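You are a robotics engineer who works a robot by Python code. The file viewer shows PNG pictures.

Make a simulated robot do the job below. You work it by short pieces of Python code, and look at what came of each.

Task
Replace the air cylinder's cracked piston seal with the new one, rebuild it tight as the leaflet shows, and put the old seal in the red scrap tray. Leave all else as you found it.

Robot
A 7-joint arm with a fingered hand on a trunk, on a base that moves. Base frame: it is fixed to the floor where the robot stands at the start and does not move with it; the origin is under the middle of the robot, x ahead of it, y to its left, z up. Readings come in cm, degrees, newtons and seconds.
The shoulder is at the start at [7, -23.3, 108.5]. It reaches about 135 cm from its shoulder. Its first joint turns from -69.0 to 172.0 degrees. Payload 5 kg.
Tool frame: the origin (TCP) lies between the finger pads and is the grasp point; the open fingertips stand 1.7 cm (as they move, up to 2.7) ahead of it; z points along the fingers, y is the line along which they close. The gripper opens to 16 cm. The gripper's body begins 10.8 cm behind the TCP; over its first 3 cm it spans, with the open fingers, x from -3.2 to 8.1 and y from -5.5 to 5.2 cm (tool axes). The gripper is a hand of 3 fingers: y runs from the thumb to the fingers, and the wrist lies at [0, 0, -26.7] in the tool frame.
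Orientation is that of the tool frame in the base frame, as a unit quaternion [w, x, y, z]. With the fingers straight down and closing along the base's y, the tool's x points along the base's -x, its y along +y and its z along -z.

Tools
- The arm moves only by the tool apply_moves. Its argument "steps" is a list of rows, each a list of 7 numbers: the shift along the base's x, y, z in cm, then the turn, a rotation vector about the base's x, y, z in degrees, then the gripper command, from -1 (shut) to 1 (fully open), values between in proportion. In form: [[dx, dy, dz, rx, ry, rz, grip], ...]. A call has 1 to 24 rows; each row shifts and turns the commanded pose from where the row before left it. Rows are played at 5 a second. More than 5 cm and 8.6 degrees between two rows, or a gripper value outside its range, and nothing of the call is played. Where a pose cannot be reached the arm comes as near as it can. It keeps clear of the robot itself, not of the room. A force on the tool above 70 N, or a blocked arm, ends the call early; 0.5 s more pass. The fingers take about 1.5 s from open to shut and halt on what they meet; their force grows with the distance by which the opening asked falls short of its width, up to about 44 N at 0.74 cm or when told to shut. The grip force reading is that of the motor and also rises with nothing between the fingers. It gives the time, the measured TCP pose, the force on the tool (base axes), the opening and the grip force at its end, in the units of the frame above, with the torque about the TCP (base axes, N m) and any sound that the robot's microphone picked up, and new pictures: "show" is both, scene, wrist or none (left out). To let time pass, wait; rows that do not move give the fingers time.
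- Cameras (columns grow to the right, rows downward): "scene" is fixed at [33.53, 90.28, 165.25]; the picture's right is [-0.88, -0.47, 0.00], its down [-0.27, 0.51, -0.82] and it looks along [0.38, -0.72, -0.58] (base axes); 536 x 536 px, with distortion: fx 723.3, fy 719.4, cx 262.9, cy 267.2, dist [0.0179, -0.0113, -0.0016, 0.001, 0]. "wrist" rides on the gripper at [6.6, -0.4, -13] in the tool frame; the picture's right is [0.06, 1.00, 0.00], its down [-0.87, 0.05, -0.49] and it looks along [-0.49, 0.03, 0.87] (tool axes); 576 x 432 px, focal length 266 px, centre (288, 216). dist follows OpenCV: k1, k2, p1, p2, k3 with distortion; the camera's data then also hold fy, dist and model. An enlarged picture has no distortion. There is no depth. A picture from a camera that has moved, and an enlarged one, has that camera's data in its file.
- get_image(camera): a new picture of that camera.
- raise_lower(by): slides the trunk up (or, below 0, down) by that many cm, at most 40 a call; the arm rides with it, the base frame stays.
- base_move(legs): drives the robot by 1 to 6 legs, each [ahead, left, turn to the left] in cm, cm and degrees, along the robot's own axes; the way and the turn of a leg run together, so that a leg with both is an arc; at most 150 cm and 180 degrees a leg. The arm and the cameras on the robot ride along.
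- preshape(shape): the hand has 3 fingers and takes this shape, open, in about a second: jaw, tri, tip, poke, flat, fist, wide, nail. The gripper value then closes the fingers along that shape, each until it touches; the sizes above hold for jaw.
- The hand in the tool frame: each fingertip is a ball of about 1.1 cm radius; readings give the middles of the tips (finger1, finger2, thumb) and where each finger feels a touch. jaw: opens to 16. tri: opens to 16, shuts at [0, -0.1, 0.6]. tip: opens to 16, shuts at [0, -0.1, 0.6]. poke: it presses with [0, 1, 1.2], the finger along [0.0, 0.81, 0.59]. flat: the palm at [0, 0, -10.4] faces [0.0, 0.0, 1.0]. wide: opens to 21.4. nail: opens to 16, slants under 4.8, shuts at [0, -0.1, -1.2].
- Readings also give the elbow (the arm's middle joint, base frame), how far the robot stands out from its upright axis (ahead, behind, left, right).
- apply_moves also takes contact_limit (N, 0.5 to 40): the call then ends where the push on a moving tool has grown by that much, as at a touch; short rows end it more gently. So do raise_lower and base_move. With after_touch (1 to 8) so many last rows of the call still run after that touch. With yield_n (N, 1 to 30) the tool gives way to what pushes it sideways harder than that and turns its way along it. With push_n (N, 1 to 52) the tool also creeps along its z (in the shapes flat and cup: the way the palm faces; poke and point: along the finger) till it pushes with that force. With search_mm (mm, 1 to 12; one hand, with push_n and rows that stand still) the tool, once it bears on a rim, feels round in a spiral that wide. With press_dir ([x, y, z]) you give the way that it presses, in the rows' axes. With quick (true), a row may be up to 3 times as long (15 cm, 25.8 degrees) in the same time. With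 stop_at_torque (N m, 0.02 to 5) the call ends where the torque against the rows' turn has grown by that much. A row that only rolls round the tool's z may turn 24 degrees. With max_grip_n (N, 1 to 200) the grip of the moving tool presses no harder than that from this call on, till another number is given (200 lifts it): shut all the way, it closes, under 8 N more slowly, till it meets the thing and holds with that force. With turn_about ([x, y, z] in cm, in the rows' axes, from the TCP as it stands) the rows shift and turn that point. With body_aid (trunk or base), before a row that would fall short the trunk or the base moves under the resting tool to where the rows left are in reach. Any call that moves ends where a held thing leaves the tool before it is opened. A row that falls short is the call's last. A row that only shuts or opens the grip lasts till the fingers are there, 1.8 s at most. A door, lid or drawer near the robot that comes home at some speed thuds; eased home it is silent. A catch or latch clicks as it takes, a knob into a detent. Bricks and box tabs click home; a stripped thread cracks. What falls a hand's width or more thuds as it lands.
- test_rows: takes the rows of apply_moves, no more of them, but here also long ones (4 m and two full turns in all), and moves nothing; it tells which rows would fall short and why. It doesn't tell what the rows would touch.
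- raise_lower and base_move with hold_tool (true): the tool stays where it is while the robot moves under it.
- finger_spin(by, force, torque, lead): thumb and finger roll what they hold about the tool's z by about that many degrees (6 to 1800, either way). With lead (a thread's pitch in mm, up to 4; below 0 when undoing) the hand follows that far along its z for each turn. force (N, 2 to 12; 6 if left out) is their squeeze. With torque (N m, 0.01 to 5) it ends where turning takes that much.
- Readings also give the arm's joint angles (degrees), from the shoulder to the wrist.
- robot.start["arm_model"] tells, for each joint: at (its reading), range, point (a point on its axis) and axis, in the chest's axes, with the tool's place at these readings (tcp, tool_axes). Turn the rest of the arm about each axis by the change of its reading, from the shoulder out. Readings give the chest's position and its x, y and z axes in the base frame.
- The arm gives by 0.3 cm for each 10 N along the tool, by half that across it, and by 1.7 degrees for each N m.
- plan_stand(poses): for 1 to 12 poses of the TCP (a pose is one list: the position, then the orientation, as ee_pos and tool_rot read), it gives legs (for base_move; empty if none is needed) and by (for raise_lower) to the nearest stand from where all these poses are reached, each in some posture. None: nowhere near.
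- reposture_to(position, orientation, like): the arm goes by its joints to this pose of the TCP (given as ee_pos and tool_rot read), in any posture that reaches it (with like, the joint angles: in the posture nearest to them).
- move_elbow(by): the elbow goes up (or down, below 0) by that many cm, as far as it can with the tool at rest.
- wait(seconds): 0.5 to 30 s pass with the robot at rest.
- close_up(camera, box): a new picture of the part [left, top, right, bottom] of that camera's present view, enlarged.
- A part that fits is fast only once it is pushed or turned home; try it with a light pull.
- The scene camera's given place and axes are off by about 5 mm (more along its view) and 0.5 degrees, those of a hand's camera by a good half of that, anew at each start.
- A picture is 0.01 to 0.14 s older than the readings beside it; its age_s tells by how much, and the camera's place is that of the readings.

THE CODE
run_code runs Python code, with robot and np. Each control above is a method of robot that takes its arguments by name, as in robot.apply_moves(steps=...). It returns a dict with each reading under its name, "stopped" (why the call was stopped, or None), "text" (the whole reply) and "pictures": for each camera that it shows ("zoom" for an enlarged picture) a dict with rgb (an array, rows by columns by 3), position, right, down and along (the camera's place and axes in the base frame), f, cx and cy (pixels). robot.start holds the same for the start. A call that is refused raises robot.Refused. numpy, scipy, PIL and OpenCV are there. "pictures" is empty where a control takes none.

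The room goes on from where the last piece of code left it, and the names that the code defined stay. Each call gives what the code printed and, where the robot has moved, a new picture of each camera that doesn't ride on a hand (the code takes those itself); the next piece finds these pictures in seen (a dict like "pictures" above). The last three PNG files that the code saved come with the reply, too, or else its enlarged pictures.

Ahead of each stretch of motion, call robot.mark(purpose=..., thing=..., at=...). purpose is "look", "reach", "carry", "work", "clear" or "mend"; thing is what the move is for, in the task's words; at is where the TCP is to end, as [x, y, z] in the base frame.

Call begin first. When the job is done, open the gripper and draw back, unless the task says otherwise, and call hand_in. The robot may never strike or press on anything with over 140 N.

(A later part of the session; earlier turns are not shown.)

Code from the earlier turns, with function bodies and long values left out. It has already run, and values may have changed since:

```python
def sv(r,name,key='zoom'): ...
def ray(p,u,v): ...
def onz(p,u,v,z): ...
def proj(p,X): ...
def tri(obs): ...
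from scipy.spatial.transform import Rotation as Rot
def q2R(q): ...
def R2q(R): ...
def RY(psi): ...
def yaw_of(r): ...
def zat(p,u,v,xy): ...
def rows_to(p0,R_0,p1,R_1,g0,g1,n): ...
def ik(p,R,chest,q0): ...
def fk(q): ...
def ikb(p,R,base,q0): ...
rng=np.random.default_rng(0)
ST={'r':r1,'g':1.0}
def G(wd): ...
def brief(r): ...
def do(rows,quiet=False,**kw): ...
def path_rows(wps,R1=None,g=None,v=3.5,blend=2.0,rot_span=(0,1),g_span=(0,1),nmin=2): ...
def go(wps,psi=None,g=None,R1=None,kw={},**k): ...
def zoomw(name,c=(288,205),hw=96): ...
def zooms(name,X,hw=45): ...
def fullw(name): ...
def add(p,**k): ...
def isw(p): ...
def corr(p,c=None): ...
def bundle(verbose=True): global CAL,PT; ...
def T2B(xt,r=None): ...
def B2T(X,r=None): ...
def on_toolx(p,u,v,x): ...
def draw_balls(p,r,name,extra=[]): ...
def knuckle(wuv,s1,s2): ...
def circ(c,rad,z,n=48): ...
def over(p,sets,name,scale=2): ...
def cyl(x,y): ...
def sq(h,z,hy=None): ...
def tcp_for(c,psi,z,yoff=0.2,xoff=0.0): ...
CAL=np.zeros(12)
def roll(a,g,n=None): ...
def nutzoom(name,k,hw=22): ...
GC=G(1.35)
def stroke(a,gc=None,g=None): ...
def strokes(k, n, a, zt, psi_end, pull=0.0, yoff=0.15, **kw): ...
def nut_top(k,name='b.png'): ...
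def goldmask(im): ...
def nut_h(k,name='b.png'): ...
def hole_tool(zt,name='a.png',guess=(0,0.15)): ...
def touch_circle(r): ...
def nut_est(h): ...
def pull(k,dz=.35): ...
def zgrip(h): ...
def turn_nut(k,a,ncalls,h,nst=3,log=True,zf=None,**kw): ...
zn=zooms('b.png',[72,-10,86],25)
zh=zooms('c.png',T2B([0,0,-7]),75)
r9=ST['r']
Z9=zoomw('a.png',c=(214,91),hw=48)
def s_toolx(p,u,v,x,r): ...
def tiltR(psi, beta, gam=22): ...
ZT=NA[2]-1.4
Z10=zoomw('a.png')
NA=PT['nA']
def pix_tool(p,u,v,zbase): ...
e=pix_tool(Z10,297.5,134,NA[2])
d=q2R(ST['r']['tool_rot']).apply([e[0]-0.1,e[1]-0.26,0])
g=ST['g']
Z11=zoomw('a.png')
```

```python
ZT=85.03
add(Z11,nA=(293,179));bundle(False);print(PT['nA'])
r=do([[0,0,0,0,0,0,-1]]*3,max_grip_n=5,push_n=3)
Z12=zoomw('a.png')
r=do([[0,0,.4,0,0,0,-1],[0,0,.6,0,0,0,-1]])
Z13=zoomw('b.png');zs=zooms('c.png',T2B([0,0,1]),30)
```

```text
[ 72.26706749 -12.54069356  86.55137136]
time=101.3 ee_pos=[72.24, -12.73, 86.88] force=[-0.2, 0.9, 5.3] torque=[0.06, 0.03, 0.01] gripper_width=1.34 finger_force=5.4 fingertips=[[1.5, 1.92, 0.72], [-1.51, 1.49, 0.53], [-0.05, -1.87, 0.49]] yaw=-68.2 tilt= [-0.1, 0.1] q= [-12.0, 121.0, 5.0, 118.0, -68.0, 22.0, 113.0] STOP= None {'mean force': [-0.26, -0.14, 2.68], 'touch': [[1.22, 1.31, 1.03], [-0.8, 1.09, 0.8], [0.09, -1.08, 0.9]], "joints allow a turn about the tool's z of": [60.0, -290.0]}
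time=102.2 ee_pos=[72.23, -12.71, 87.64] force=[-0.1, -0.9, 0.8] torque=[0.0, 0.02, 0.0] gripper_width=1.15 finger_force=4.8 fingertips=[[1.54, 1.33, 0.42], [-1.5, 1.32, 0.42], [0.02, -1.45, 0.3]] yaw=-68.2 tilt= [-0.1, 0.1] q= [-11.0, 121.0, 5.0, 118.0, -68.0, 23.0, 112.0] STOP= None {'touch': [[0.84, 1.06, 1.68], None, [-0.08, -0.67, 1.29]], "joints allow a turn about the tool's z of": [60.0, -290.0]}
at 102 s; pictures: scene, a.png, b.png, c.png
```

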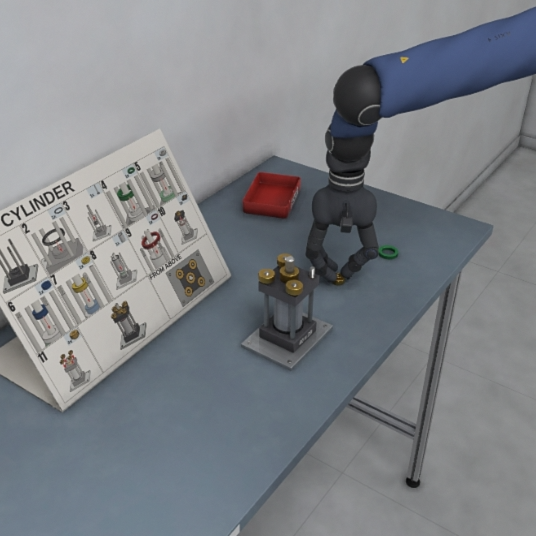

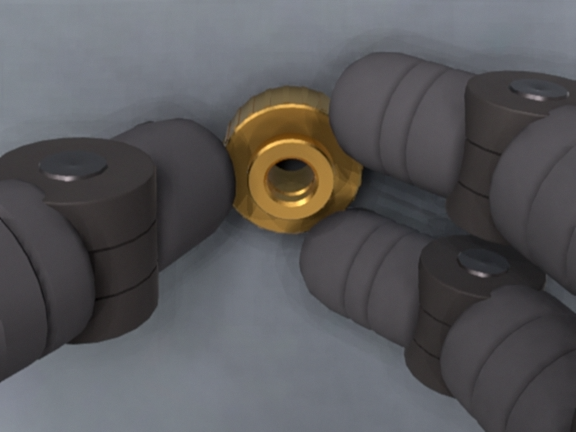

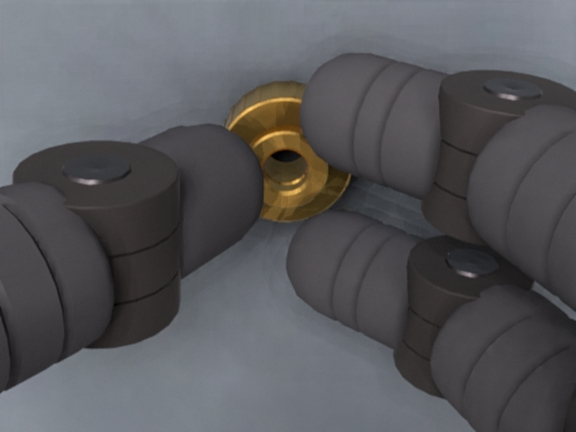

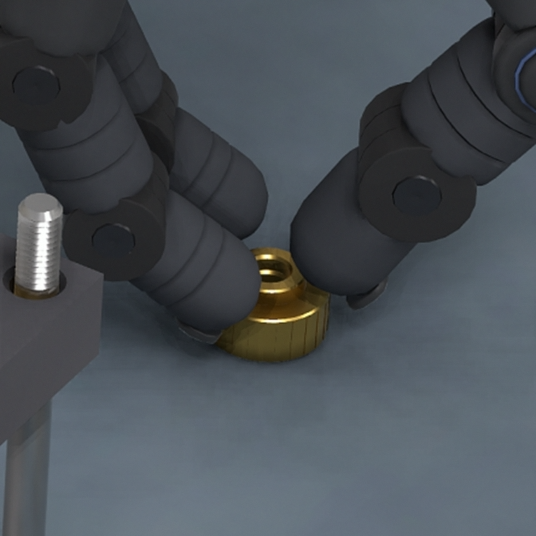

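```python
robot.mark(purpose='mend',thing='fallen nut',at=[72.2,-12.6,85.0])
r=do([[0,0,.3,0,0,0,G(3)],[0,0,.6,0,0,0,G(4)]])
r=robot.preshape(shape='nail');ST['r']=r;ST['g']=1.0
r=do([[0,0,0,0,0,0,G(3.4)],[0,0,-.8,0,0,0,G(3.4)],[0,0,-.9,0,0,0,G(3.4)],[0,0,-.5,0,0,0,G(3.4)]])
Z13=zoomw('b.png');zs=zooms('c.png',T2B([0,0,0]),30)
```

```text
time=103.1 ee_pos=[72.22, -12.64, 88.69] force=[-0.5, 0.6, -0.6] torque=[0.02, 0.0, 0.0] gripper_width=3.88 finger_force=0.1 fingertips=[[1.59, 3.0, 0.62], [-1.46, 2.93, 0.63], [-0.04, -3.16, 0.44]] yaw=-68.2 tilt= [-0.1, 0.1] q= [-11.0, 122.0, 5.0, 117.0, -69.0, 24.0, 112.0] STOP= None {"joints allow a turn about the tool's z of": [60.0, -290.0]}
time=107.7 ee_pos=[72.32, -12.59, 86.51] force=[0.9, 0.1, -0.2] torque=[-0.01, 0.0, 0.01] gripper_width=3.6 finger_force=0.0 fingertips=[[1.46, 2.84, -1.15], [-1.45, 2.8, -1.16], [0.02, -2.85, -1.28]] yaw=-68.1 tilt= [-0.3, 0.1] q= [-13.0, 121.0, 5.0, 118.0, -68.0, 22.0, 113.0] STOP= None {"joints allow a turn about the tool's z of": [60.0, -290.0]}
at 108 s; pictures: scene, b.png, c.png
```

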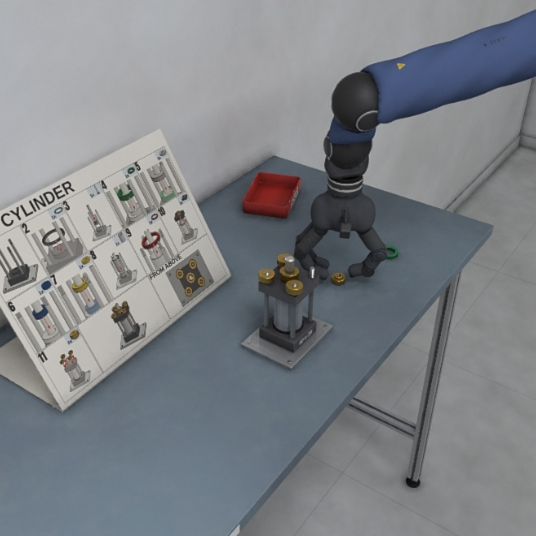

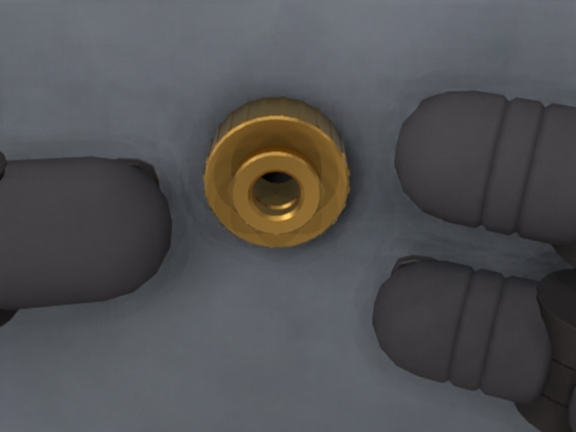

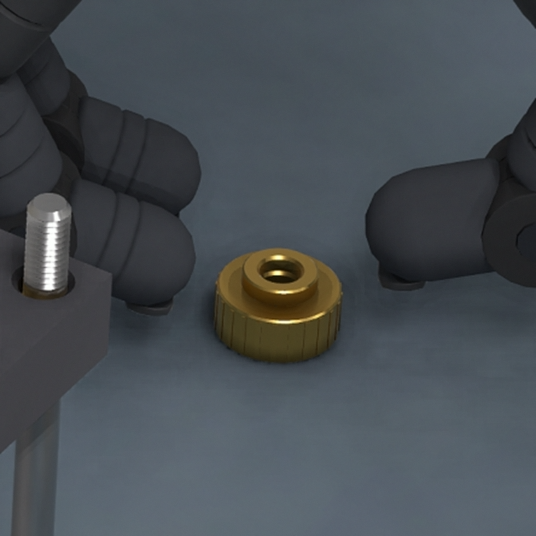

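```python
e=pix_tool(Z13,276.5,193,86.5);print(e)
d=q2R(ST['r']['tool_rot']).apply([e[0]-0.1,e[1]-0.26,0]);print(d)
g=ST['g']
r=do([[d[0],d[1],-.7,0,0,0,g]]+[[0,0,-.25,0,0,0,g]]*6,contact_limit=3)
r=do([[0,0,0,0,0,0,-1]]*3,max_grip_n=5,push_n=3)
Z12=zoomw('a.png');zs=zooms('c.png',T2B([0,0,-.5]),30)
```

```text
[-0.01768778 -0.25334048  0.01120389]
[-0.43262001 -0.30034027  0.00212377]
time=109.7 ee_pos=[71.82, -12.94, 84.88] force=[0.2, 0.9, 2.5] torque=[0.0, -0.08, 0.02] gripper_width=3.39 finger_force=0.0 fingertips=[[1.46, 2.84, -1.15], [-1.49, 2.61, -1.17], [0.02, -2.85, -1.28]] yaw=-68.2 tilt= [-0.1, 0.1] q= [-13.0, 120.0, 4.0, 118.0, -67.0, 20.0, 113.0] STOP= stopped in row 7: the force on the tool changed by as much as was asked; the commanded pose now lies on the row's line, as far along as the tool got {'touch': [[1.51, 2.05, -0.06], [-1.67, 2.1, -0.08], None], "joints allow a turn about the tool's z of": [60.0, -290.0], 'stopped in row 7': "the force on the tool changed by as much as was asked; the commanded pose now lies on the row's line, as far along as the tool got"}
time=111.3 ee_pos=[71.77, -12.99, 84.74] force=[1.0, 0.6, 2.5] torque=[0.06, -0.04, 0.0] gripper_width=1.63 finger_force=4.6 fingertips=[[1.52, 1.74, -1.13], [-1.49, 1.69, -1.15], [0.01, -2.19, -1.38]] yaw=-68.0 tilt= [-0.3, 0.0] q= [-13.0, 120.0, 4.0, 118.0, -67.0, 20.0, 113.0] STOP= None {'mean force': [0.27, 0.62, 3.08], 'touch': [[1.1, 1.24, -0.55], [-1.08, 1.24, -0.54], [-0.09, -1.2, -1.31]], "joints allow a turn about the tool's z of": [60.0, -290.0]}
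at 111 s; pictures: scene, a.png, c.png
```

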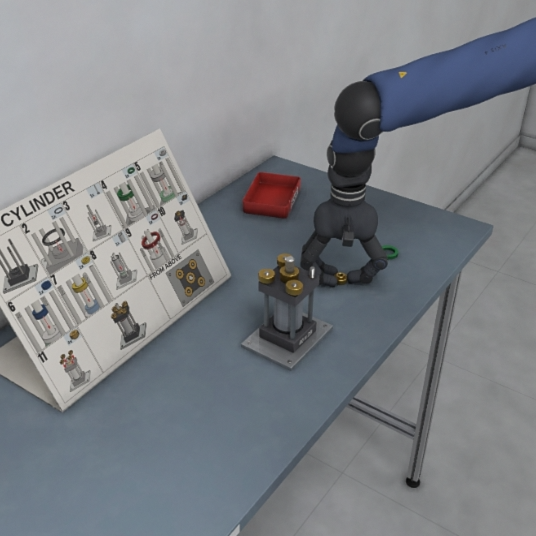

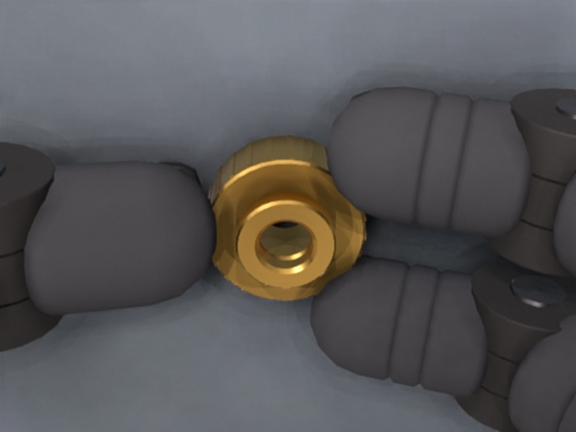

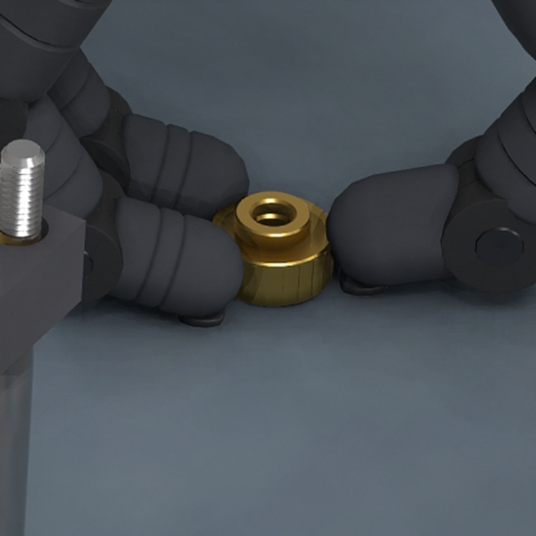

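```python
r=do([[0,0,.5,0,0,0,-1],[0,0,.7,0,0,0,-1]])
Z13=zoomw('a.png')
if not r['stopped']:
    r=robot.wait(seconds=2);ST['r']=r;brief(r)
Z14=zoomw('b.png');zs=zooms('c.png',T2B([0,0,-.5]),30)
```

```text
time=112.2 ee_pos=[71.74, -12.94, 86.05] force=[-0.8, 0.4, 0.2] torque=[0.02, 0.02, 0.02] gripper_width=1.6 finger_force=5.3 fingertips=[[1.52, 1.74, -1.13], [-1.49, 1.69, -1.15], [-0.04, -2.14, -1.46]] yaw=-68.2 tilt= [-0.3, 0.1] q= [-12.0, 120.0, 4.0, 118.0, -68.0, 22.0, 112.0] STOP= None {'touch': [[0.86, 1.09, -0.91], [-0.96, 0.98, -0.81], [0.02, -1.05, -1.33]], "joints allow a turn about the tool's z of": [60.0, -290.0]}
time=114.2 ee_pos=[71.74, -12.94, 86.04] force=[-0.7, -0.1, -1.1] torque=[0.01, 0.04, 0.01] gripper_width=1.6 finger_force=5.2 fingertips=[[1.52, 1.74, -1.13], [-1.49, 1.69, -1.15], [-0.04, -2.14, -1.46]] yaw=-68.2 tilt= [-0.3, 0.1] q= [-12.0, 120.0, 4.0, 118.0, -68.0, 22.0, 112.0] STOP= None {'mean force': [0.02, 0.14, -0.74], 'touch': [[0.92, 1.12, -0.92], [-0.86, 1.05, -0.83], [0.0, -1.06, -1.26]]}
at 114 s; pictures: scene, a.png, b.png, c.png
```

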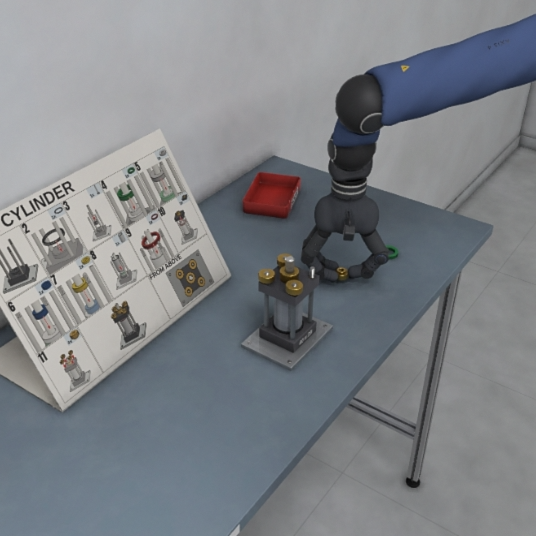

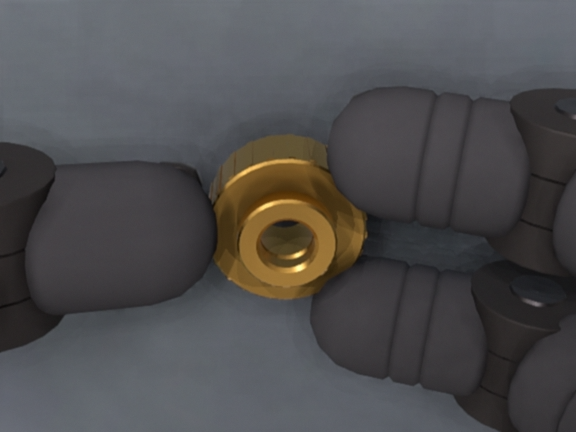

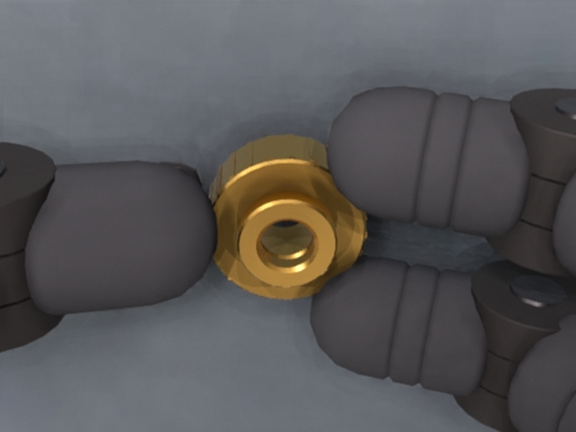

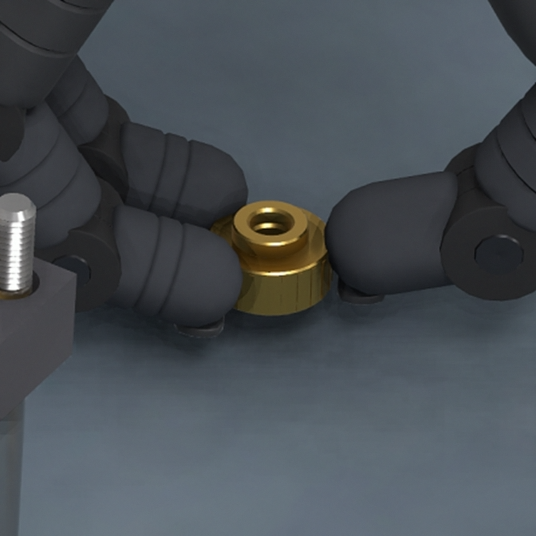

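```python
r14=ST['r'];zh=zooms('a.png',T2B([0,0,-7]),70)
def cylx(y,z,rad,x0,x1):
    a=np.linspace(0,2*np.pi,24,endpoint=False);return np.vstack([np.c_[np.full(24,x),y+rad*np.cos(a),z+rad*np.sin(a)] for x in (x0,x1)])
def ball(c,rad):
    v=rng.normal(size=(300,3));return np.array(c)+rad*v/np.linalg.norm(v,axis=1)[:,None]
HM=dict(f2=ball([-1.5,1.7,-1.15],1.0),th=ball([0,-2.15,-1.42],1.12),nail=np.array([[-2,1.15,-.1],[-1,1.15,-.1],[-.55,-1.5,-.25]]),
 f2DIP=cylx(4.35,-2.2,1.0,-2.5,-.5),f2PIP=cylx(6.3,-5.8,1.2,-2.65,-.35),thDIP=cylx(-4.9,-2.1,1.2,-1.2,1.2),thPIP=cylx(-6.8,-5.8,1.35,-1.4,1.4),
 box=np.array([[-3.3,-1.9,-11.6],[-3.3,0,-11.6]]),body=np.vstack([ball([0,-3,-14],2.8),ball([-1,3,-13],2.5)]),wrist=ball([0,0,-26.7],6))
a_=np.linspace(0,2*np.pi,60);NUT=np.c_[1.3*np.cos(a_),.2+1.3*np.sin(a_),np.full(60,-.22)]
for beta in [72,76,80]:
  for gam in [4,8,12,16]:
    R=tiltR(-68,beta,gam);zl=R.apply(NUT)[:,2].min()
    print(beta,gam,{k:round(float(R.apply(v)[:,2].min()-zl),2) for k,v in HM.items()})
over(zh,[T2B(v,r14) for k,v in HM.items() if k not in('wrist','body')]+[T2B(NUT,r14)],'a.png')
```

```text
72 4 {'f2': -0.79, 'th': 0.35, 'nail': -0.64, 'f2DIP': -0.56, 'f2PIP': 0.47, 'thDIP': -0.04, 'thPIP': 0.74, 'box': 1.48, 'body': 1.97, 'wrist': 3.47}
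72 8 {'f2': -0.69, 'th': 0.18, 'nail': -0.56, 'f2DIP': -0.29, 'f2PIP': 0.87, 'thDIP': -0.39, 'thPIP': 0.26, 'box': 1.37, 'body': 2.14, 'wrist': 3.52}
72 12 {'f2': -0.58, 'th': 0.02, 'nail': -0.47, 'f2DIP': -0.02, 'f2PIP': 1.26, 'thDIP': -0.75, 'thPIP': -0.22, 'box': 1.27, 'body': 2.12, 'wrist': 3.5}
72 16 {'f2': -0.45, 'th': -0.13, 'nail': -0.38, 'f2DIP': 0.25, 'f2PIP': 1.65, 'thDIP': -1.1, 'thPIP': -0.7, 'box': 1.19, 'body': 1.9, 'wrist': 3.45}
76 4 {'f2': -0.85, 'th': 0.28, 'nail': -0.64, 'f2DIP': -0.65, 'f2PIP': 0.16, 'thDIP': -0.09, 'thPIP': 0.44, 'box': 0.68, 'body': 1.13, 'wrist': 1.69}
76 8 {'f2': -0.75, 'th': 0.12, 'nail': -0.56, 'f2DIP': -0.38, 'f2PIP': 0.56, 'thDIP': -0.46, 'thPIP': -0.05, 'box': 0.56, 'body': 1.3, 'wrist': 1.74}
76 12 {'f2': -0.63, 'th': -0.04, 'nail': -0.48, 'f2DIP': -0.11, 'f2PIP': 0.95, 'thDIP': -0.83, 'thPIP': -0.55, 'box': 0.46, 'body': 1.18, 'wrist': 1.75}
76 16 {'f2': -0.51, 'th': -0.19, 'nail': -0.38, 'f2DIP': 0.16, 'f2PIP': 1.34, 'thDIP': -1.2, 'thPIP': -1.05, 'box': 0.37, 'body': 0.96, 'wrist': 1.69}
80 4 {'f2': -0.92, 'th': 0.21, 'nail': -0.64, 'f2DIP': -0.73, 'f2PIP': -0.16, 'thDIP': -0.15, 'thPIP': 0.14, 'box': -0.13, 'body': 0.28, 'wrist': -0.1}
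80 8 {'f2': -0.81, 'th': 0.05, 'nail': -0.56, 'f2DIP': -0.47, 'f2PIP': 0.24, 'thDIP': -0.53, 'thPIP': -0.37, 'box': -0.25, 'body': 0.45, 'wrist': -0.05}
80 12 {'f2': -0.7, 'th': -0.1, 'nail': -0.47, 'f2DIP': -0.2, 'f2PIP': 0.62, 'thDIP': -0.92, 'thPIP': -0.9, 'box': -0.35, 'body': 0.24, 'wrist': -0.07}
80 16 {'f2': -0.57, 'th': -0.26, 'nail': -0.38, 'f2DIP': 0.06, 'f2PIP': 1.01, 'thDIP': -1.3, 'thPIP': -1.41, 'box': -0.44, 'body': 0.01, 'wrist': -0.14}
at 114 s; pictures: a.png
```

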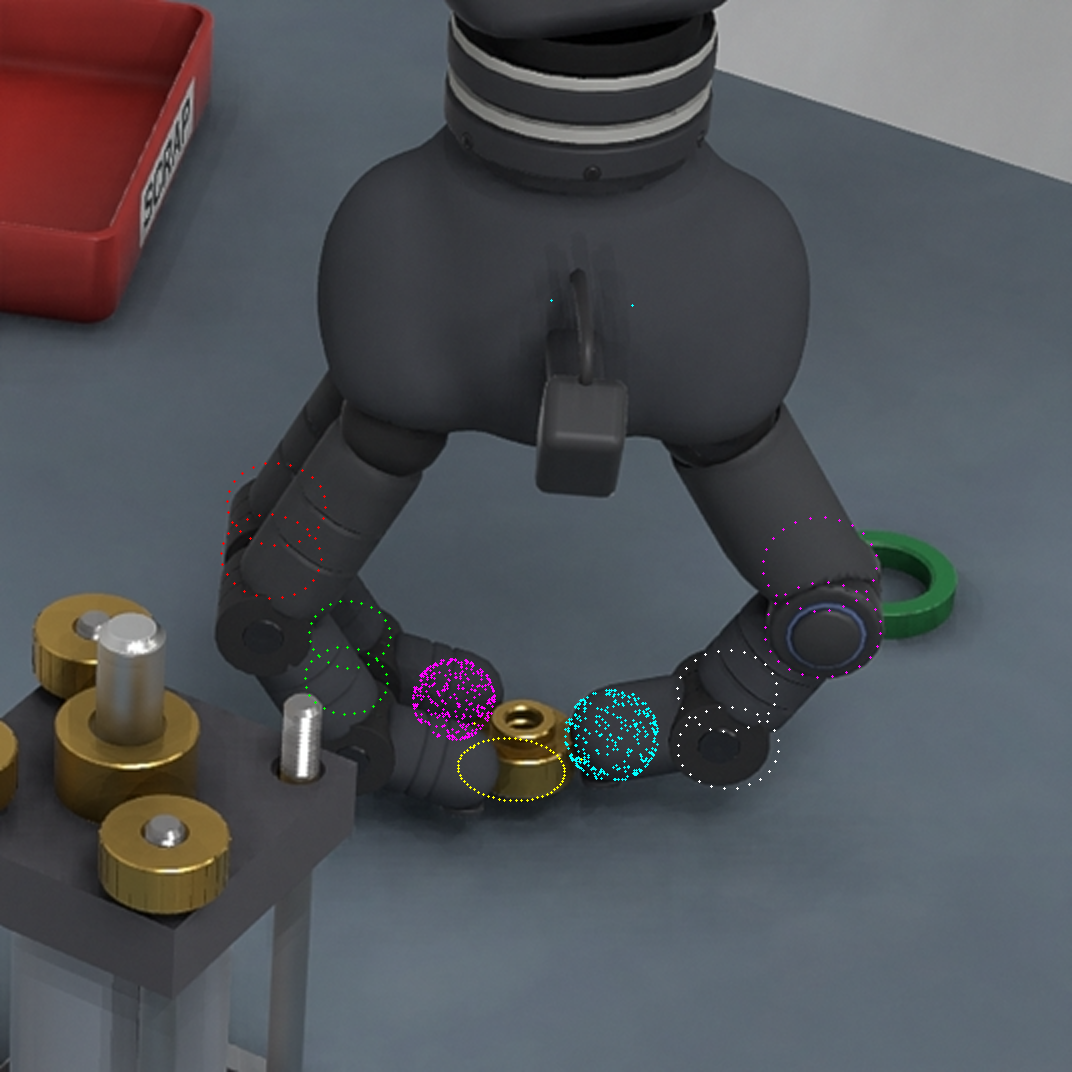

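```python
ALLH=np.vstack(list(HM.values())+[NUT])
r=ST['r'];p0=np.array(r['ee_pos']);Ra=q2R(r['tool_rot']);Rb=tiltR(-76,77,10)
dv=(Rb*Ra.inv()).as_rotvec(degrees=True);n=14
t=np.linspace(0,1,n+1);s=0.5*t+0.5*(3*t*t-2*t**3);Pp=[]
for si in s:
    R=Rot.from_rotvec(dv*si,degrees=True)*Ra
    xy=p0[:2]+(np.array([76,-14])-p0[:2])*si;Pp.append([*xy,ZT+1.1-R.apply(ALLH)[:,2].min()])
Pp=np.array(Pp);Pp[0]=p0
rows=[[float(x) for x in list(Pp[i+1]-Pp[i])+list(dv*(s[i+1]-s[i]))+[-1]] for i in range(n)]
print(Pp[:,2].round(2));tr=robot.test_rows(steps=rows+[[0,0,-1.3,0,0,0,-1]]);print(tr['text'])
if 'every row is in reach' in tr['text']:
    robot.mark(purpose='mend',thing='fallen nut',at=[76,-14,87])
    r=do(rows,contact_limit=10)
    Z15=zoomw('a.png');zs=zooms('b.png',T2B([0,0,-3]),60)
```

```text
[86.04 86.14 86.27 86.42 86.59 86.76 86.95 87.12 87.29 87.44 87.56 87.66
 87.81 87.93 88.02]
every row is in reach
fingertips at the last pose, as now bent (base frame): [[77.6, -14.7, 88.7], [78.1, -15.3, 85.8], [74.1, -15.6, 86.6]]
time=117.4 ee_pos=[76.27, -13.92, 87.91] force=[-0.2, -0.2, -0.5] torque=[-0.03, 0.01, -0.02] gripper_width=1.51 finger_force=5.3 fingertips=[[1.52, 1.74, -1.13], [-1.49, 1.69, -1.15], [-0.05, -2.24, -1.3]] yaw=-83.5 tilt= [-4.0, 55.6] q= [-27.0, 97.0, 12.0, 86.0, -53.0, 84.0, 102.0] STOP= None {'touch': [[0.89, 0.99, -0.8], [-0.94, 1.02, -0.73], [-0.06, -1.2, -1.19]], "joints allow a turn about the tool's z of": [90.0, -360.0]}
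at 117 s; pictures: scene, a.png, b.png
```

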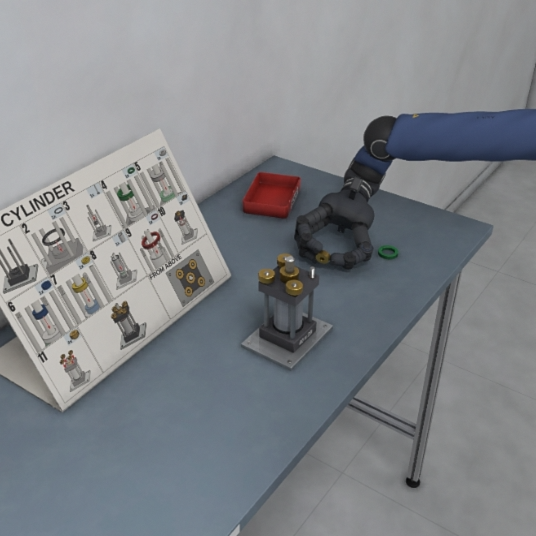

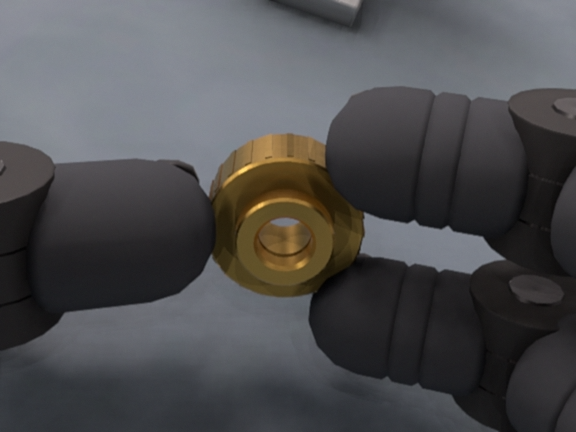

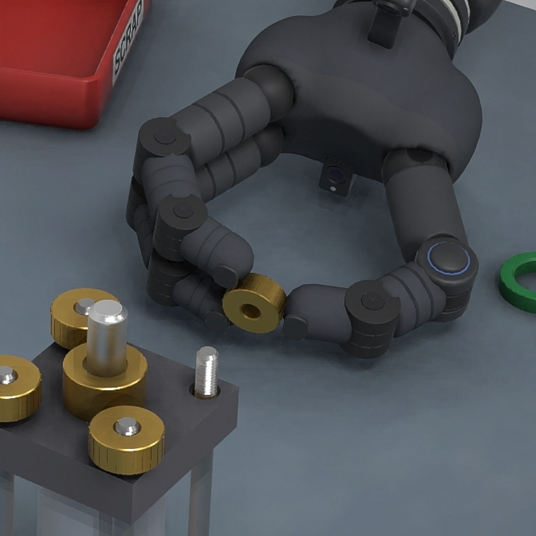

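```python
r=do([[0,0,-.4,0,0,0,-1]]+[[0,0,-.2,0,0,0,-1]]*6,contact_limit=2)
Z15=zoomw('a.png')
r=do([[0,0,.04,0,0,0,G(2.6)],[0,0,.1,0,0,0,G(3.2)],[0,0,0,0,0,0,G(3.2)],[0,0,0,0,0,0,G(3.2)]])
Z16=zoomw('c.png');zs=zooms('b.png',T2B([0,0,-3]),45)
```

```text
time=119.3 ee_pos=[76.26, -14.02, 86.88] force=[-0.1, -0.9, 1.2] torque=[0.0, -0.01, 0.0] gripper_width=1.52 finger_force=4.9 fingertips=[[1.52, 1.74, -1.13], [-1.49, 1.69, -1.15], [-0.05, -2.24, -1.3]] yaw=-83.8 tilt= [-3.7, 55.7] q= [-28.0, 97.0, 12.0, 85.0, -52.0, 83.0, 102.0] STOP= stopped in row 7: the force on the tool changed by as much as was asked; the commanded pose now lies on the row's line, as far along as the tool got {'touch': [[0.91, 1.03, -0.82], [-1.4, 1.08, -0.76], [0.03, -1.19, -1.21]], "joints allow a turn about the tool's z of": [90.0, -360.0], 'stopped in row 7': "the force on the tool changed by as much as was asked; the commanded pose now lies on the row's line, as far along as the tool got"}
time=121.0 ee_pos=[76.13, -13.97, 86.96] force=[0.8, -0.5, 0.0] torque=[-0.02, 0.01, 0.0] gripper_width=2.98 finger_force=0.1 fingertips=[[1.46, 2.6, -1.08], [-1.49, 2.67, -1.14], [0.01, -2.81, -1.26]] yaw=-83.7 tilt= [-3.8, 55.7] q= [-28.0, 97.0, 12.0, 85.0, -52.0, 83.0, 102.0] STOP= None {'mean force': [0.0, -0.43, 0.35], "joints allow a turn about the tool's z of": [90.0, -360.0]}
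at 121 s; pictures: scene, a.png, c.png, b.png
```

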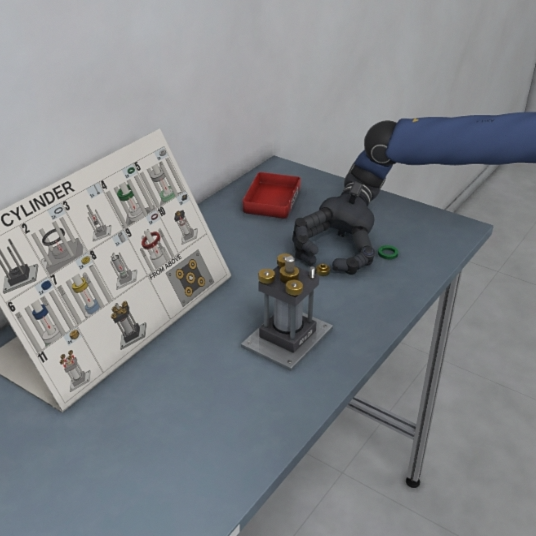

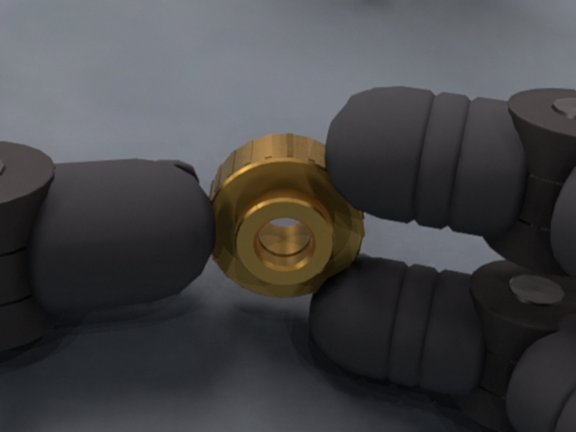

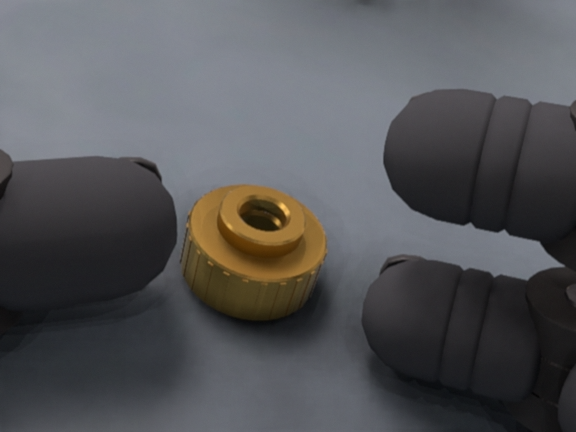

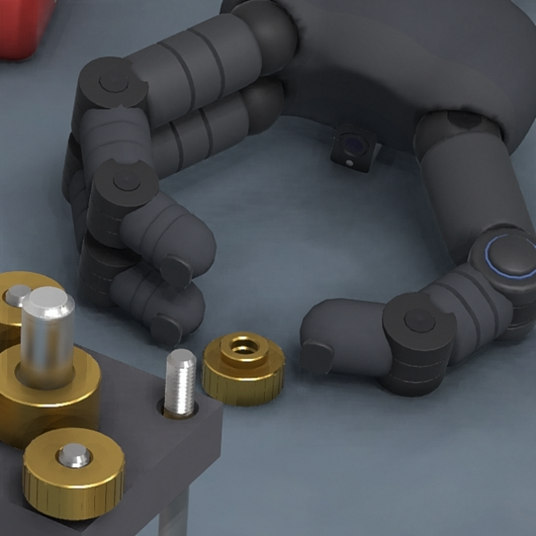

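```python
X,e=tri([(corr(Z16),263,213),(corr(zs),244,345)]);print(X,e,onz(corr(Z16),263,213,86.45),onz(corr(zs),244,345,86.45))
NA=onz(corr(Z16),263,213,86.45)
HT=dict(f2=ball([-1.5,2.0,.6],.93),th=ball([0,-2.2,.5],1.08),f2nail=np.array([[-2,1.9,1.8],[-1,1.9,1.8],[-2,2.6,1.2]]),thnail=np.array([[-.55,-2.45,1.78],[-.55,-3.1,1.3]]),
 f2DIP=cylx(3.95,-1.4,1.0,-2.5,-.5),thDIP=cylx(-3.05,-2.15,1.15,-1.2,1.2),thPIP=cylx(-5.6,-5.4,1.35,-1.4,1.4),box=HM['box'],body=HM['body'],wrist=HM['wrist'])
PC=np.array([-.76,-.08,.55])
for beta in [62,68,72]:
  for gam in [16,18,20]:
    R=tiltR(-68,beta,gam);z0=R.apply(PC)[2]
    print(beta,gam,{k:round(float(R.apply(v)[:,2].min()-z0),2) for k,v in HT.items()})
```

```text
[ 75.8691169  -14.1697071   86.49356825] [0.056, 0.056] [ 75.81774817 -14.14511297  86.45      ] [ 75.95289291 -14.2366116   86.45      ]
62 16 {'f2': -1.07, 'th': -0.91, 'f2nail': -1.16, 'thnail': -0.98, 'f2DIP': -0.11, 'thDIP': -0.44, 'thPIP': 0.19, 'box': 3.11, 'body': 3.97, 'wrist': 7.47}
62 18 {'f2': -1.0, 'th': -0.98, 'f2nail': -1.09, 'thnail': -1.05, 'f2DIP': 0.01, 'thDIP': -0.54, 'thPIP': 0.02, 'box': 3.07, 'body': 3.87, 'wrist': 7.46}
62 20 {'f2': -0.93, 'th': -1.05, 'f2nail': -1.02, 'thnail': -1.12, 'f2DIP': 0.13, 'thDIP': -0.64, 'thPIP': -0.16, 'box': 3.05, 'body': 3.78, 'wrist': 7.45}
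68 16 {'f2': -1.07, 'th': -0.92, 'f2nail': -1.07, 'thnail': -0.88, 'f2DIP': -0.24, 'thDIP': -0.66, 'thPIP': -0.36, 'box': 1.82, 'body': 2.61, 'wrist': 4.94}
68 18 {'f2': -0.99, 'th': -0.99, 'f2nail': -0.99, 'thnail': -0.96, 'f2DIP': -0.12, 'thDIP': -0.77, 'thPIP': -0.55, 'box': 1.79, 'body': 2.5, 'wrist': 4.93}
68 20 {'f2': -0.91, 'th': -1.07, 'f2nail': -0.92, 'thnail': -1.06, 'f2DIP': 0.0, 'thDIP': -0.88, 'thPIP': -0.74, 'box': 1.76, 'body': 2.4, 'wrist': 4.92}
72 16 {'f2': -1.07, 'th': -0.92, 'f2nail': -1.0, 'thnail': -0.83, 'f2DIP': -0.34, 'thDIP': -0.81, 'thPIP': -0.74, 'box': 0.96, 'body': 1.67, 'wrist': 3.22}
72 18 {'f2': -0.99, 'th': -1.0, 'f2nail': -0.93, 'thnail': -0.93, 'f2DIP': -0.21, 'thDIP': -0.93, 'thPIP': -0.94, 'box': 0.92, 'body': 1.57, 'wrist': 3.21}
72 20 {'f2': -0.92, 'th': -1.07, 'f2nail': -0.85, 'thnail': -1.03, 'f2DIP': -0.09, 'thDIP': -1.04, 'thPIP': -1.13, 'box': 0.89, 'body': 1.47, 'wrist': 3.2}
at 121 s; pictures: none, as the robot has not moved
```

```python
NA=np.array([75.85,-14.16,86.45])
Rp=tiltR(-68,70,18)
tgt=np.array([NA[0],NA[1],ZT+1.0])-Rp.apply(PC)
robot.mark(purpose='mend',thing='fallen nut',at=list(tgt))
g=ST['g']
r=do([[0,0,1.2,0,0,0,g],[0,0,1.6,0,0,0,g]])
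r=robot.preshape(shape='tip');ST['r']=r;ST['g']=1.0
r=do([[0,0,0,0,0,0,G(3.0)]])
r=go([tgt+[0,0,1.4]],R1=Rp,nmin=4)
Z17=zoomw('a.png');zs=zooms('b.png',NA,35)
print(B2T([NA[0],NA[1],ZT+1.0+1.4]))
```

```text
time=121.9 ee_pos=[76.04, -14.13, 89.95] force=[-0.2, -0.2, -0.6] torque=[0.03, -0.01, 0.0] gripper_width=2.96 finger_force=0.0 fingertips=[[1.46, 2.6, -1.08], [-1.49, 2.67, -1.14], [0.01, -2.81, -1.26]] yaw=-83.6 tilt= [-3.9, 55.6] q= [-23.0, 97.0, 10.0, 86.0, -57.0, 84.0, 101.0] STOP= None {"joints allow a turn about the tool's z of": [90.0, -360.0]}
time=125.5 ee_pos=[76.03, -14.1, 89.93] force=[1.0, 0.8, 0.3] torque=[-0.02, -0.03, 0.01] gripper_width=3.06 finger_force=0.1 fingertips=[[1.49, 2.3, 0.49], [-1.46, 2.33, 0.62], [0.01, -2.57, 0.38]] yaw=-83.6 tilt= [-4.0, 55.7] q= [-24.0, 97.0, 10.0, 86.0, -57.0, 84.0, 101.0] STOP= None {'mean force': [0.11, -0.24, -0.24], "joints allow a turn about the tool's z of": [90.0, -360.0]}
time=126.6 ee_pos=[75.71, -14.51, 88.3] force=[-0.2, 0.0, 0.2] torque=[0.01, 0.03, -0.02] gripper_width=3.03 finger_force=0.1 fingertips=[[1.53, 2.46, 0.58], [-1.54, 2.59, 0.65], [0.06, -2.71, 0.49]] yaw=-79.9 tilt= [-3.6, 53.8] q= [-19.0, 99.0, 5.0, 87.0, -58.0, 79.0, 91.0] STOP= None {"joints allow a turn about the tool's z of": [90.0, -360.0]}
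[-0.71933478 -0.0635045   0.61443035]
at 127 s; pictures: scene, a.png, b.png
```

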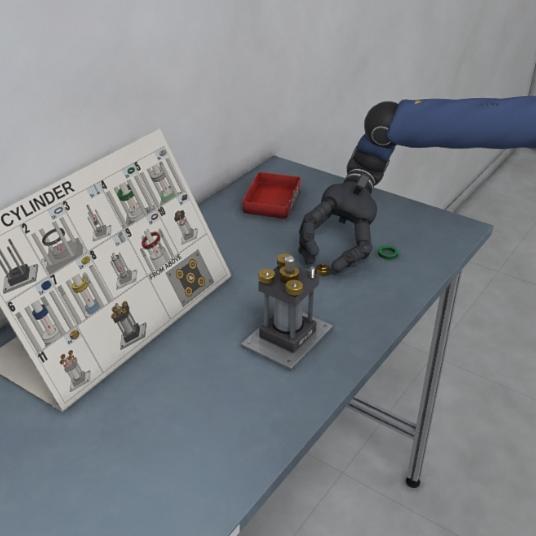

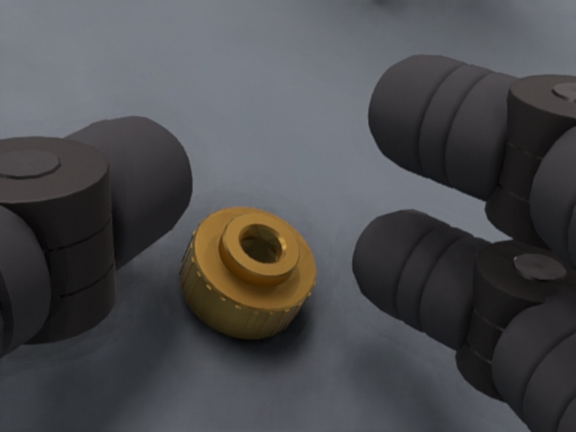

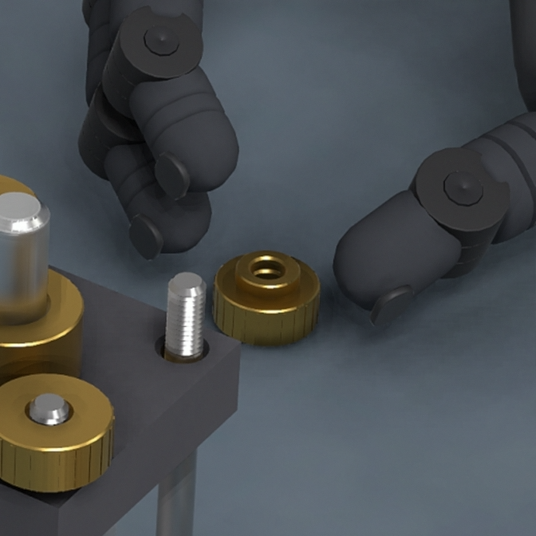

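```python
X,e=tri([(corr(Z17),260,244),(corr(zs),268,267)]);print(X,e,onz(corr(Z17),260,244,86.45))
add(Z16,nA2=(263,213));add(Z17,nA2=(260,244));add(zs,nA2=(268,267));bundle(False);print(PT['nA2'],CAL.round(2))
d=PT['nA2']-T2B(PC);print(d)
g=ST['g']
r=do([[d[0],d[1],-.6,0,0,0,g]]+[[0,0,-.2,0,0,0,g]]*7,contact_limit=2.5)
Z17=zoomw('a.png');zs=zooms('b.png',NA,35)
print(T2B(r['fingertips'][1]),T2B(r['fingertips'][2]),T2B(PC))
```

```text
[ 75.91984359 -14.26942569  86.43583621] [0.033, 0.033] [ 75.88550686 -14.29625261  86.45      ]
[ 75.86650961 -14.25157916  86.48548145] [-0.41  0.05  0.09 -0.7  -0.22  0.47  0.52  0.04  0.32  0.06  0.37 -0.08]
[ 0.01451761 -0.01609499 -0.92514836]
time=128.2 ee_pos=[75.87, -14.45, 87.04] force=[0.5, 0.0, 0.3] torque=[0.01, 0.01, -0.02] gripper_width=3.01 finger_force=0.1 fingertips=[[1.53, 2.46, 0.58], [-1.54, 2.59, 0.65], [0.06, -2.71, 0.49]] yaw=-79.9 tilt= [-3.6, 53.8] q= [-21.0, 99.0, 6.0, 87.0, -56.0, 79.0, 92.0] STOP= stopped in row 5: the force on the tool changed by as much as was asked; the commanded pose now lies on the row's line, as far along as the tool got {'touch': [None, None, [-0.73, -3.03, 1.72]], "joints allow a turn about the tool's z of": [90.0, -360.0], 'stopped in row 5': "the force on the tool changed by as much as was asked; the commanded pose now lies on the row's line, as far along as the tool got"}
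[ 78.77483749 -13.86850053  86.18795685] [ 73.26465057 -14.42677587  86.14589989] [ 76.00871476 -14.17578831  86.15001901]
at 128 s; pictures: scene, a.png, b.png
```

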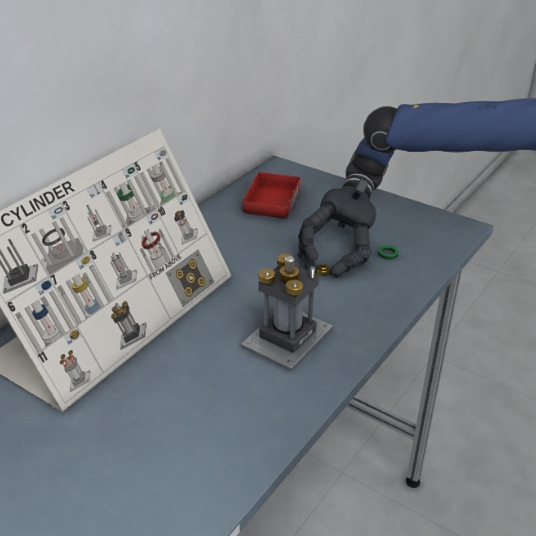

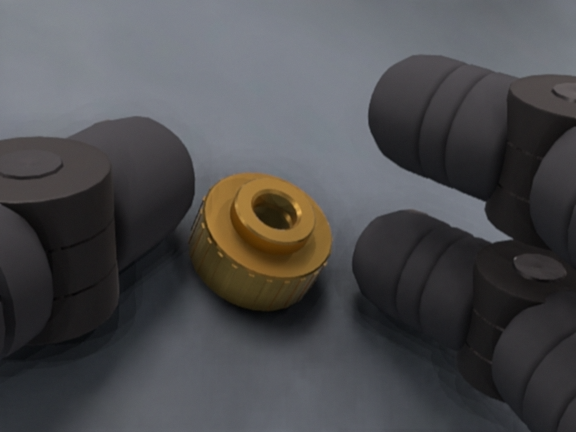

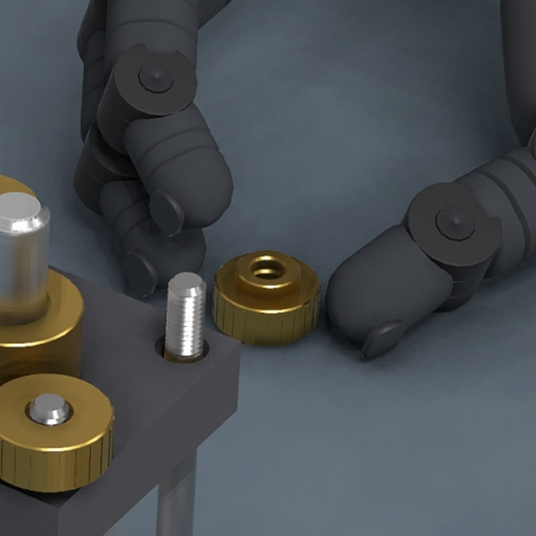

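```python
r=do([[-.05,-.04,-.05,0,0,0,G(2.5)],[0,0,-.09,0,0,0,G(2.3)],[0,0,0,0,0,0,-1],[0,0,0,0,0,0,-1]],max_grip_n=5)
Z17=zoomw('a.png')
r=do([[0,0,.4,0,0,0,-1],[0,0,.6,0,0,0,-1]])
Z18=zoomw('c.png');zs=zooms('b.png',NA,35)
```

```text
time=129.8 ee_pos=[75.99, -14.43, 87.09] force=[-0.5, -0.9, 0.5] torque=[0.01, 0.0, -0.01] gripper_width=2.28 finger_force=5.0 fingertips=[[1.51, 1.83, 0.51], [-1.48, 2.12, 0.61], [-0.03, -2.12, 0.34]] yaw=-80.0 tilt= [-3.6, 53.8] q= [-20.0, 99.0, 5.0, 87.0, -56.0, 79.0, 91.0] STOP= None {'mean force': [-0.28, 0.13, 0.17], 'touch': [None, [-1.14, 1.27, 0.62], [-0.46, -1.08, 0.52]], "joints allow a turn about the tool's z of": [90.0, -360.0]}
time=130.6 ee_pos=[75.72, -14.57, 88.18] force=[0.7, 0.7, -0.3] torque=[-0.04, -0.01, -0.02] gripper_width=2.28 finger_force=4.9 fingertips=[[1.48, 1.82, 0.51], [-1.48, 2.12, 0.61], [-0.03, -2.12, 0.34]] yaw=-79.9 tilt= [-3.6, 53.8] q= [-19.0, 99.0, 5.0, 87.0, -58.0, 79.0, 91.0] STOP= None {'touch': [None, [-1.26, 1.37, 0.65], [-0.48, -1.1, 0.52]], "joints allow a turn about the tool's z of": [90.0, -360.0]}
at 131 s; pictures: scene, a.png, c.png, b.png
```

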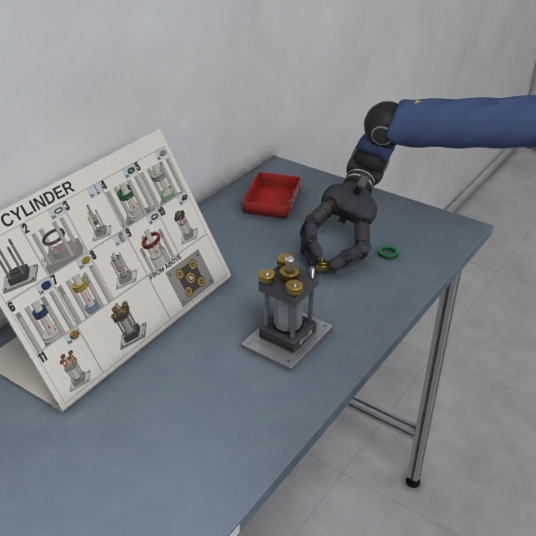

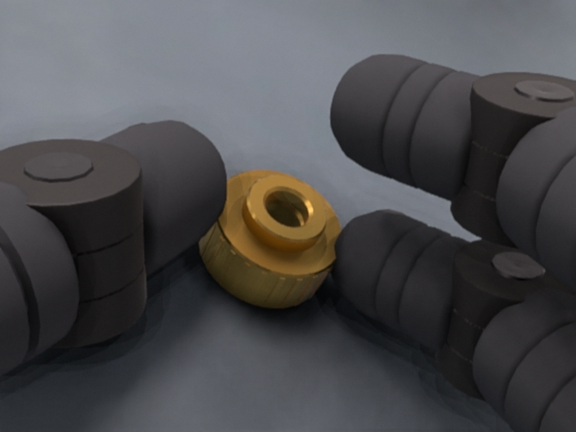

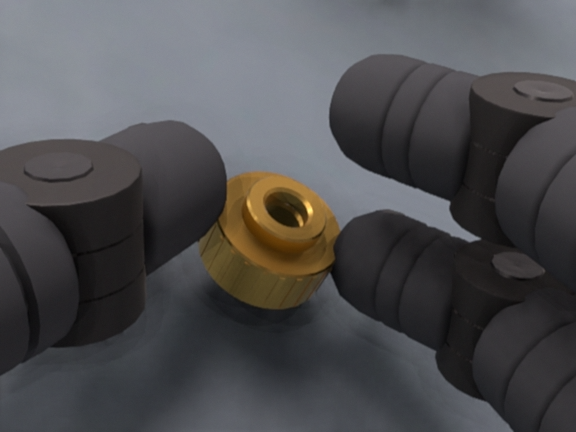

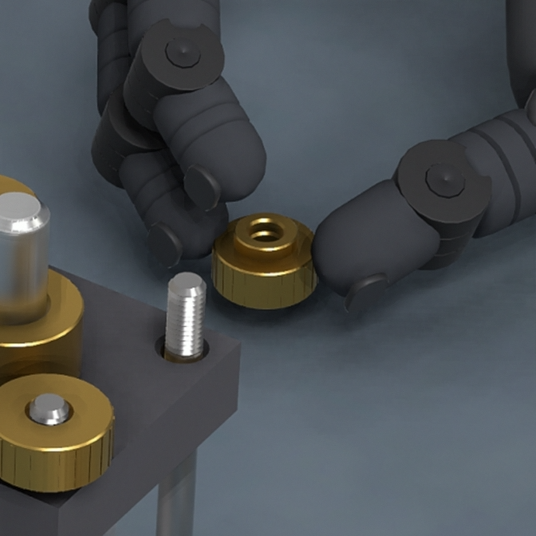

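```python
def pivot_rows(pt_tool,X1,R1,g,n,lift=0.0):
    r=ST['r'];Ra=q2R(r['tool_rot']);X0=T2B(pt_tool);dv=(R1*Ra.inv()).as_rotvec(degrees=True)
    t=np.linspace(0,1,n+1);s=0.5*t+0.5*(3*t*t-2*t**3)
    Pp=np.array([X0+(np.array(X1)-X0)*si+[0,0,lift*np.sin(np.pi*si)]-(Rot.from_rotvec(dv*si,degrees=True)*Ra).apply(pt_tool) for si in s])
    return [list(Pp[i+1]-Pp[i])+list(dv*(s[i+1]-s[i]))+[g] for i in range(n)]
PC2=np.array([-.85,.12,.57])
r=do(pivot_rows(PC2,[76,-15,ZT+2.3],tiltR(-68,-2,18),-1,12))
Z17=zoomw('a.png')
if not r['stopped']:
    r=do([[0,0,-.3,0,0,0,-1]]+[[0,0,-.12,0,0,0,-1]]*7,contact_limit=1.5)
Z18=zoomw('c.png');zs=zooms('b.png',T2B(PC2),30);print(T2B(PC2))
```

```text
time=133.4 ee_pos=[75.65, -14.07, 87.68] force=[-0.6, -0.3, -0.3] torque=[0.03, 0.01, 0.02] gripper_width=2.31 finger_force=4.9 fingertips=[[1.48, 1.82, 0.51], [-1.48, 2.12, 0.61], [-0.03, -2.12, 0.34]] yaw=-68.0 tilt= [-0.0, -1.9] q= [-16.0, 124.0, 6.0, 113.0, -66.0, 23.0, 111.0] STOP= None {'touch': [None, [-1.2, 1.16, 0.69], [-0.34, -1.18, 0.63]], "joints allow a turn about the tool's z of": [60.0, -290.0]}
time=134.9 ee_pos=[75.5, -14.05, 87.26] force=[0.1, 0.1, 0.7] torque=[0.0, -0.01, 0.01] gripper_width=2.15 finger_force=4.9 fingertips=[[1.48, 1.82, 0.51], [-1.48, 2.12, 0.61], [-0.03, -2.12, 0.34]] yaw=-67.9 tilt= [0.1, -1.9] q= [-16.0, 124.0, 6.0, 113.0, -66.0, 23.0, 111.0] STOP= stopped in row 5: the force on the tool changed by as much as was asked; the commanded pose now lies on the row's line, as far along as the tool got {'touch': [None, [-1.19, 1.26, 0.6], [-0.46, -1.11, 0.54]], "joints allow a turn about the tool's z of": [60.0, -290.0], 'stopped in row 5': "the force on the tool changed by as much as was asked; the commanded pose now lies on the row's line, as far along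 as the tool got"}
[ 75.93227276 -14.81057483  86.71551291]
at 135 s; pictures: scene, a.png, c.png, b.png
```

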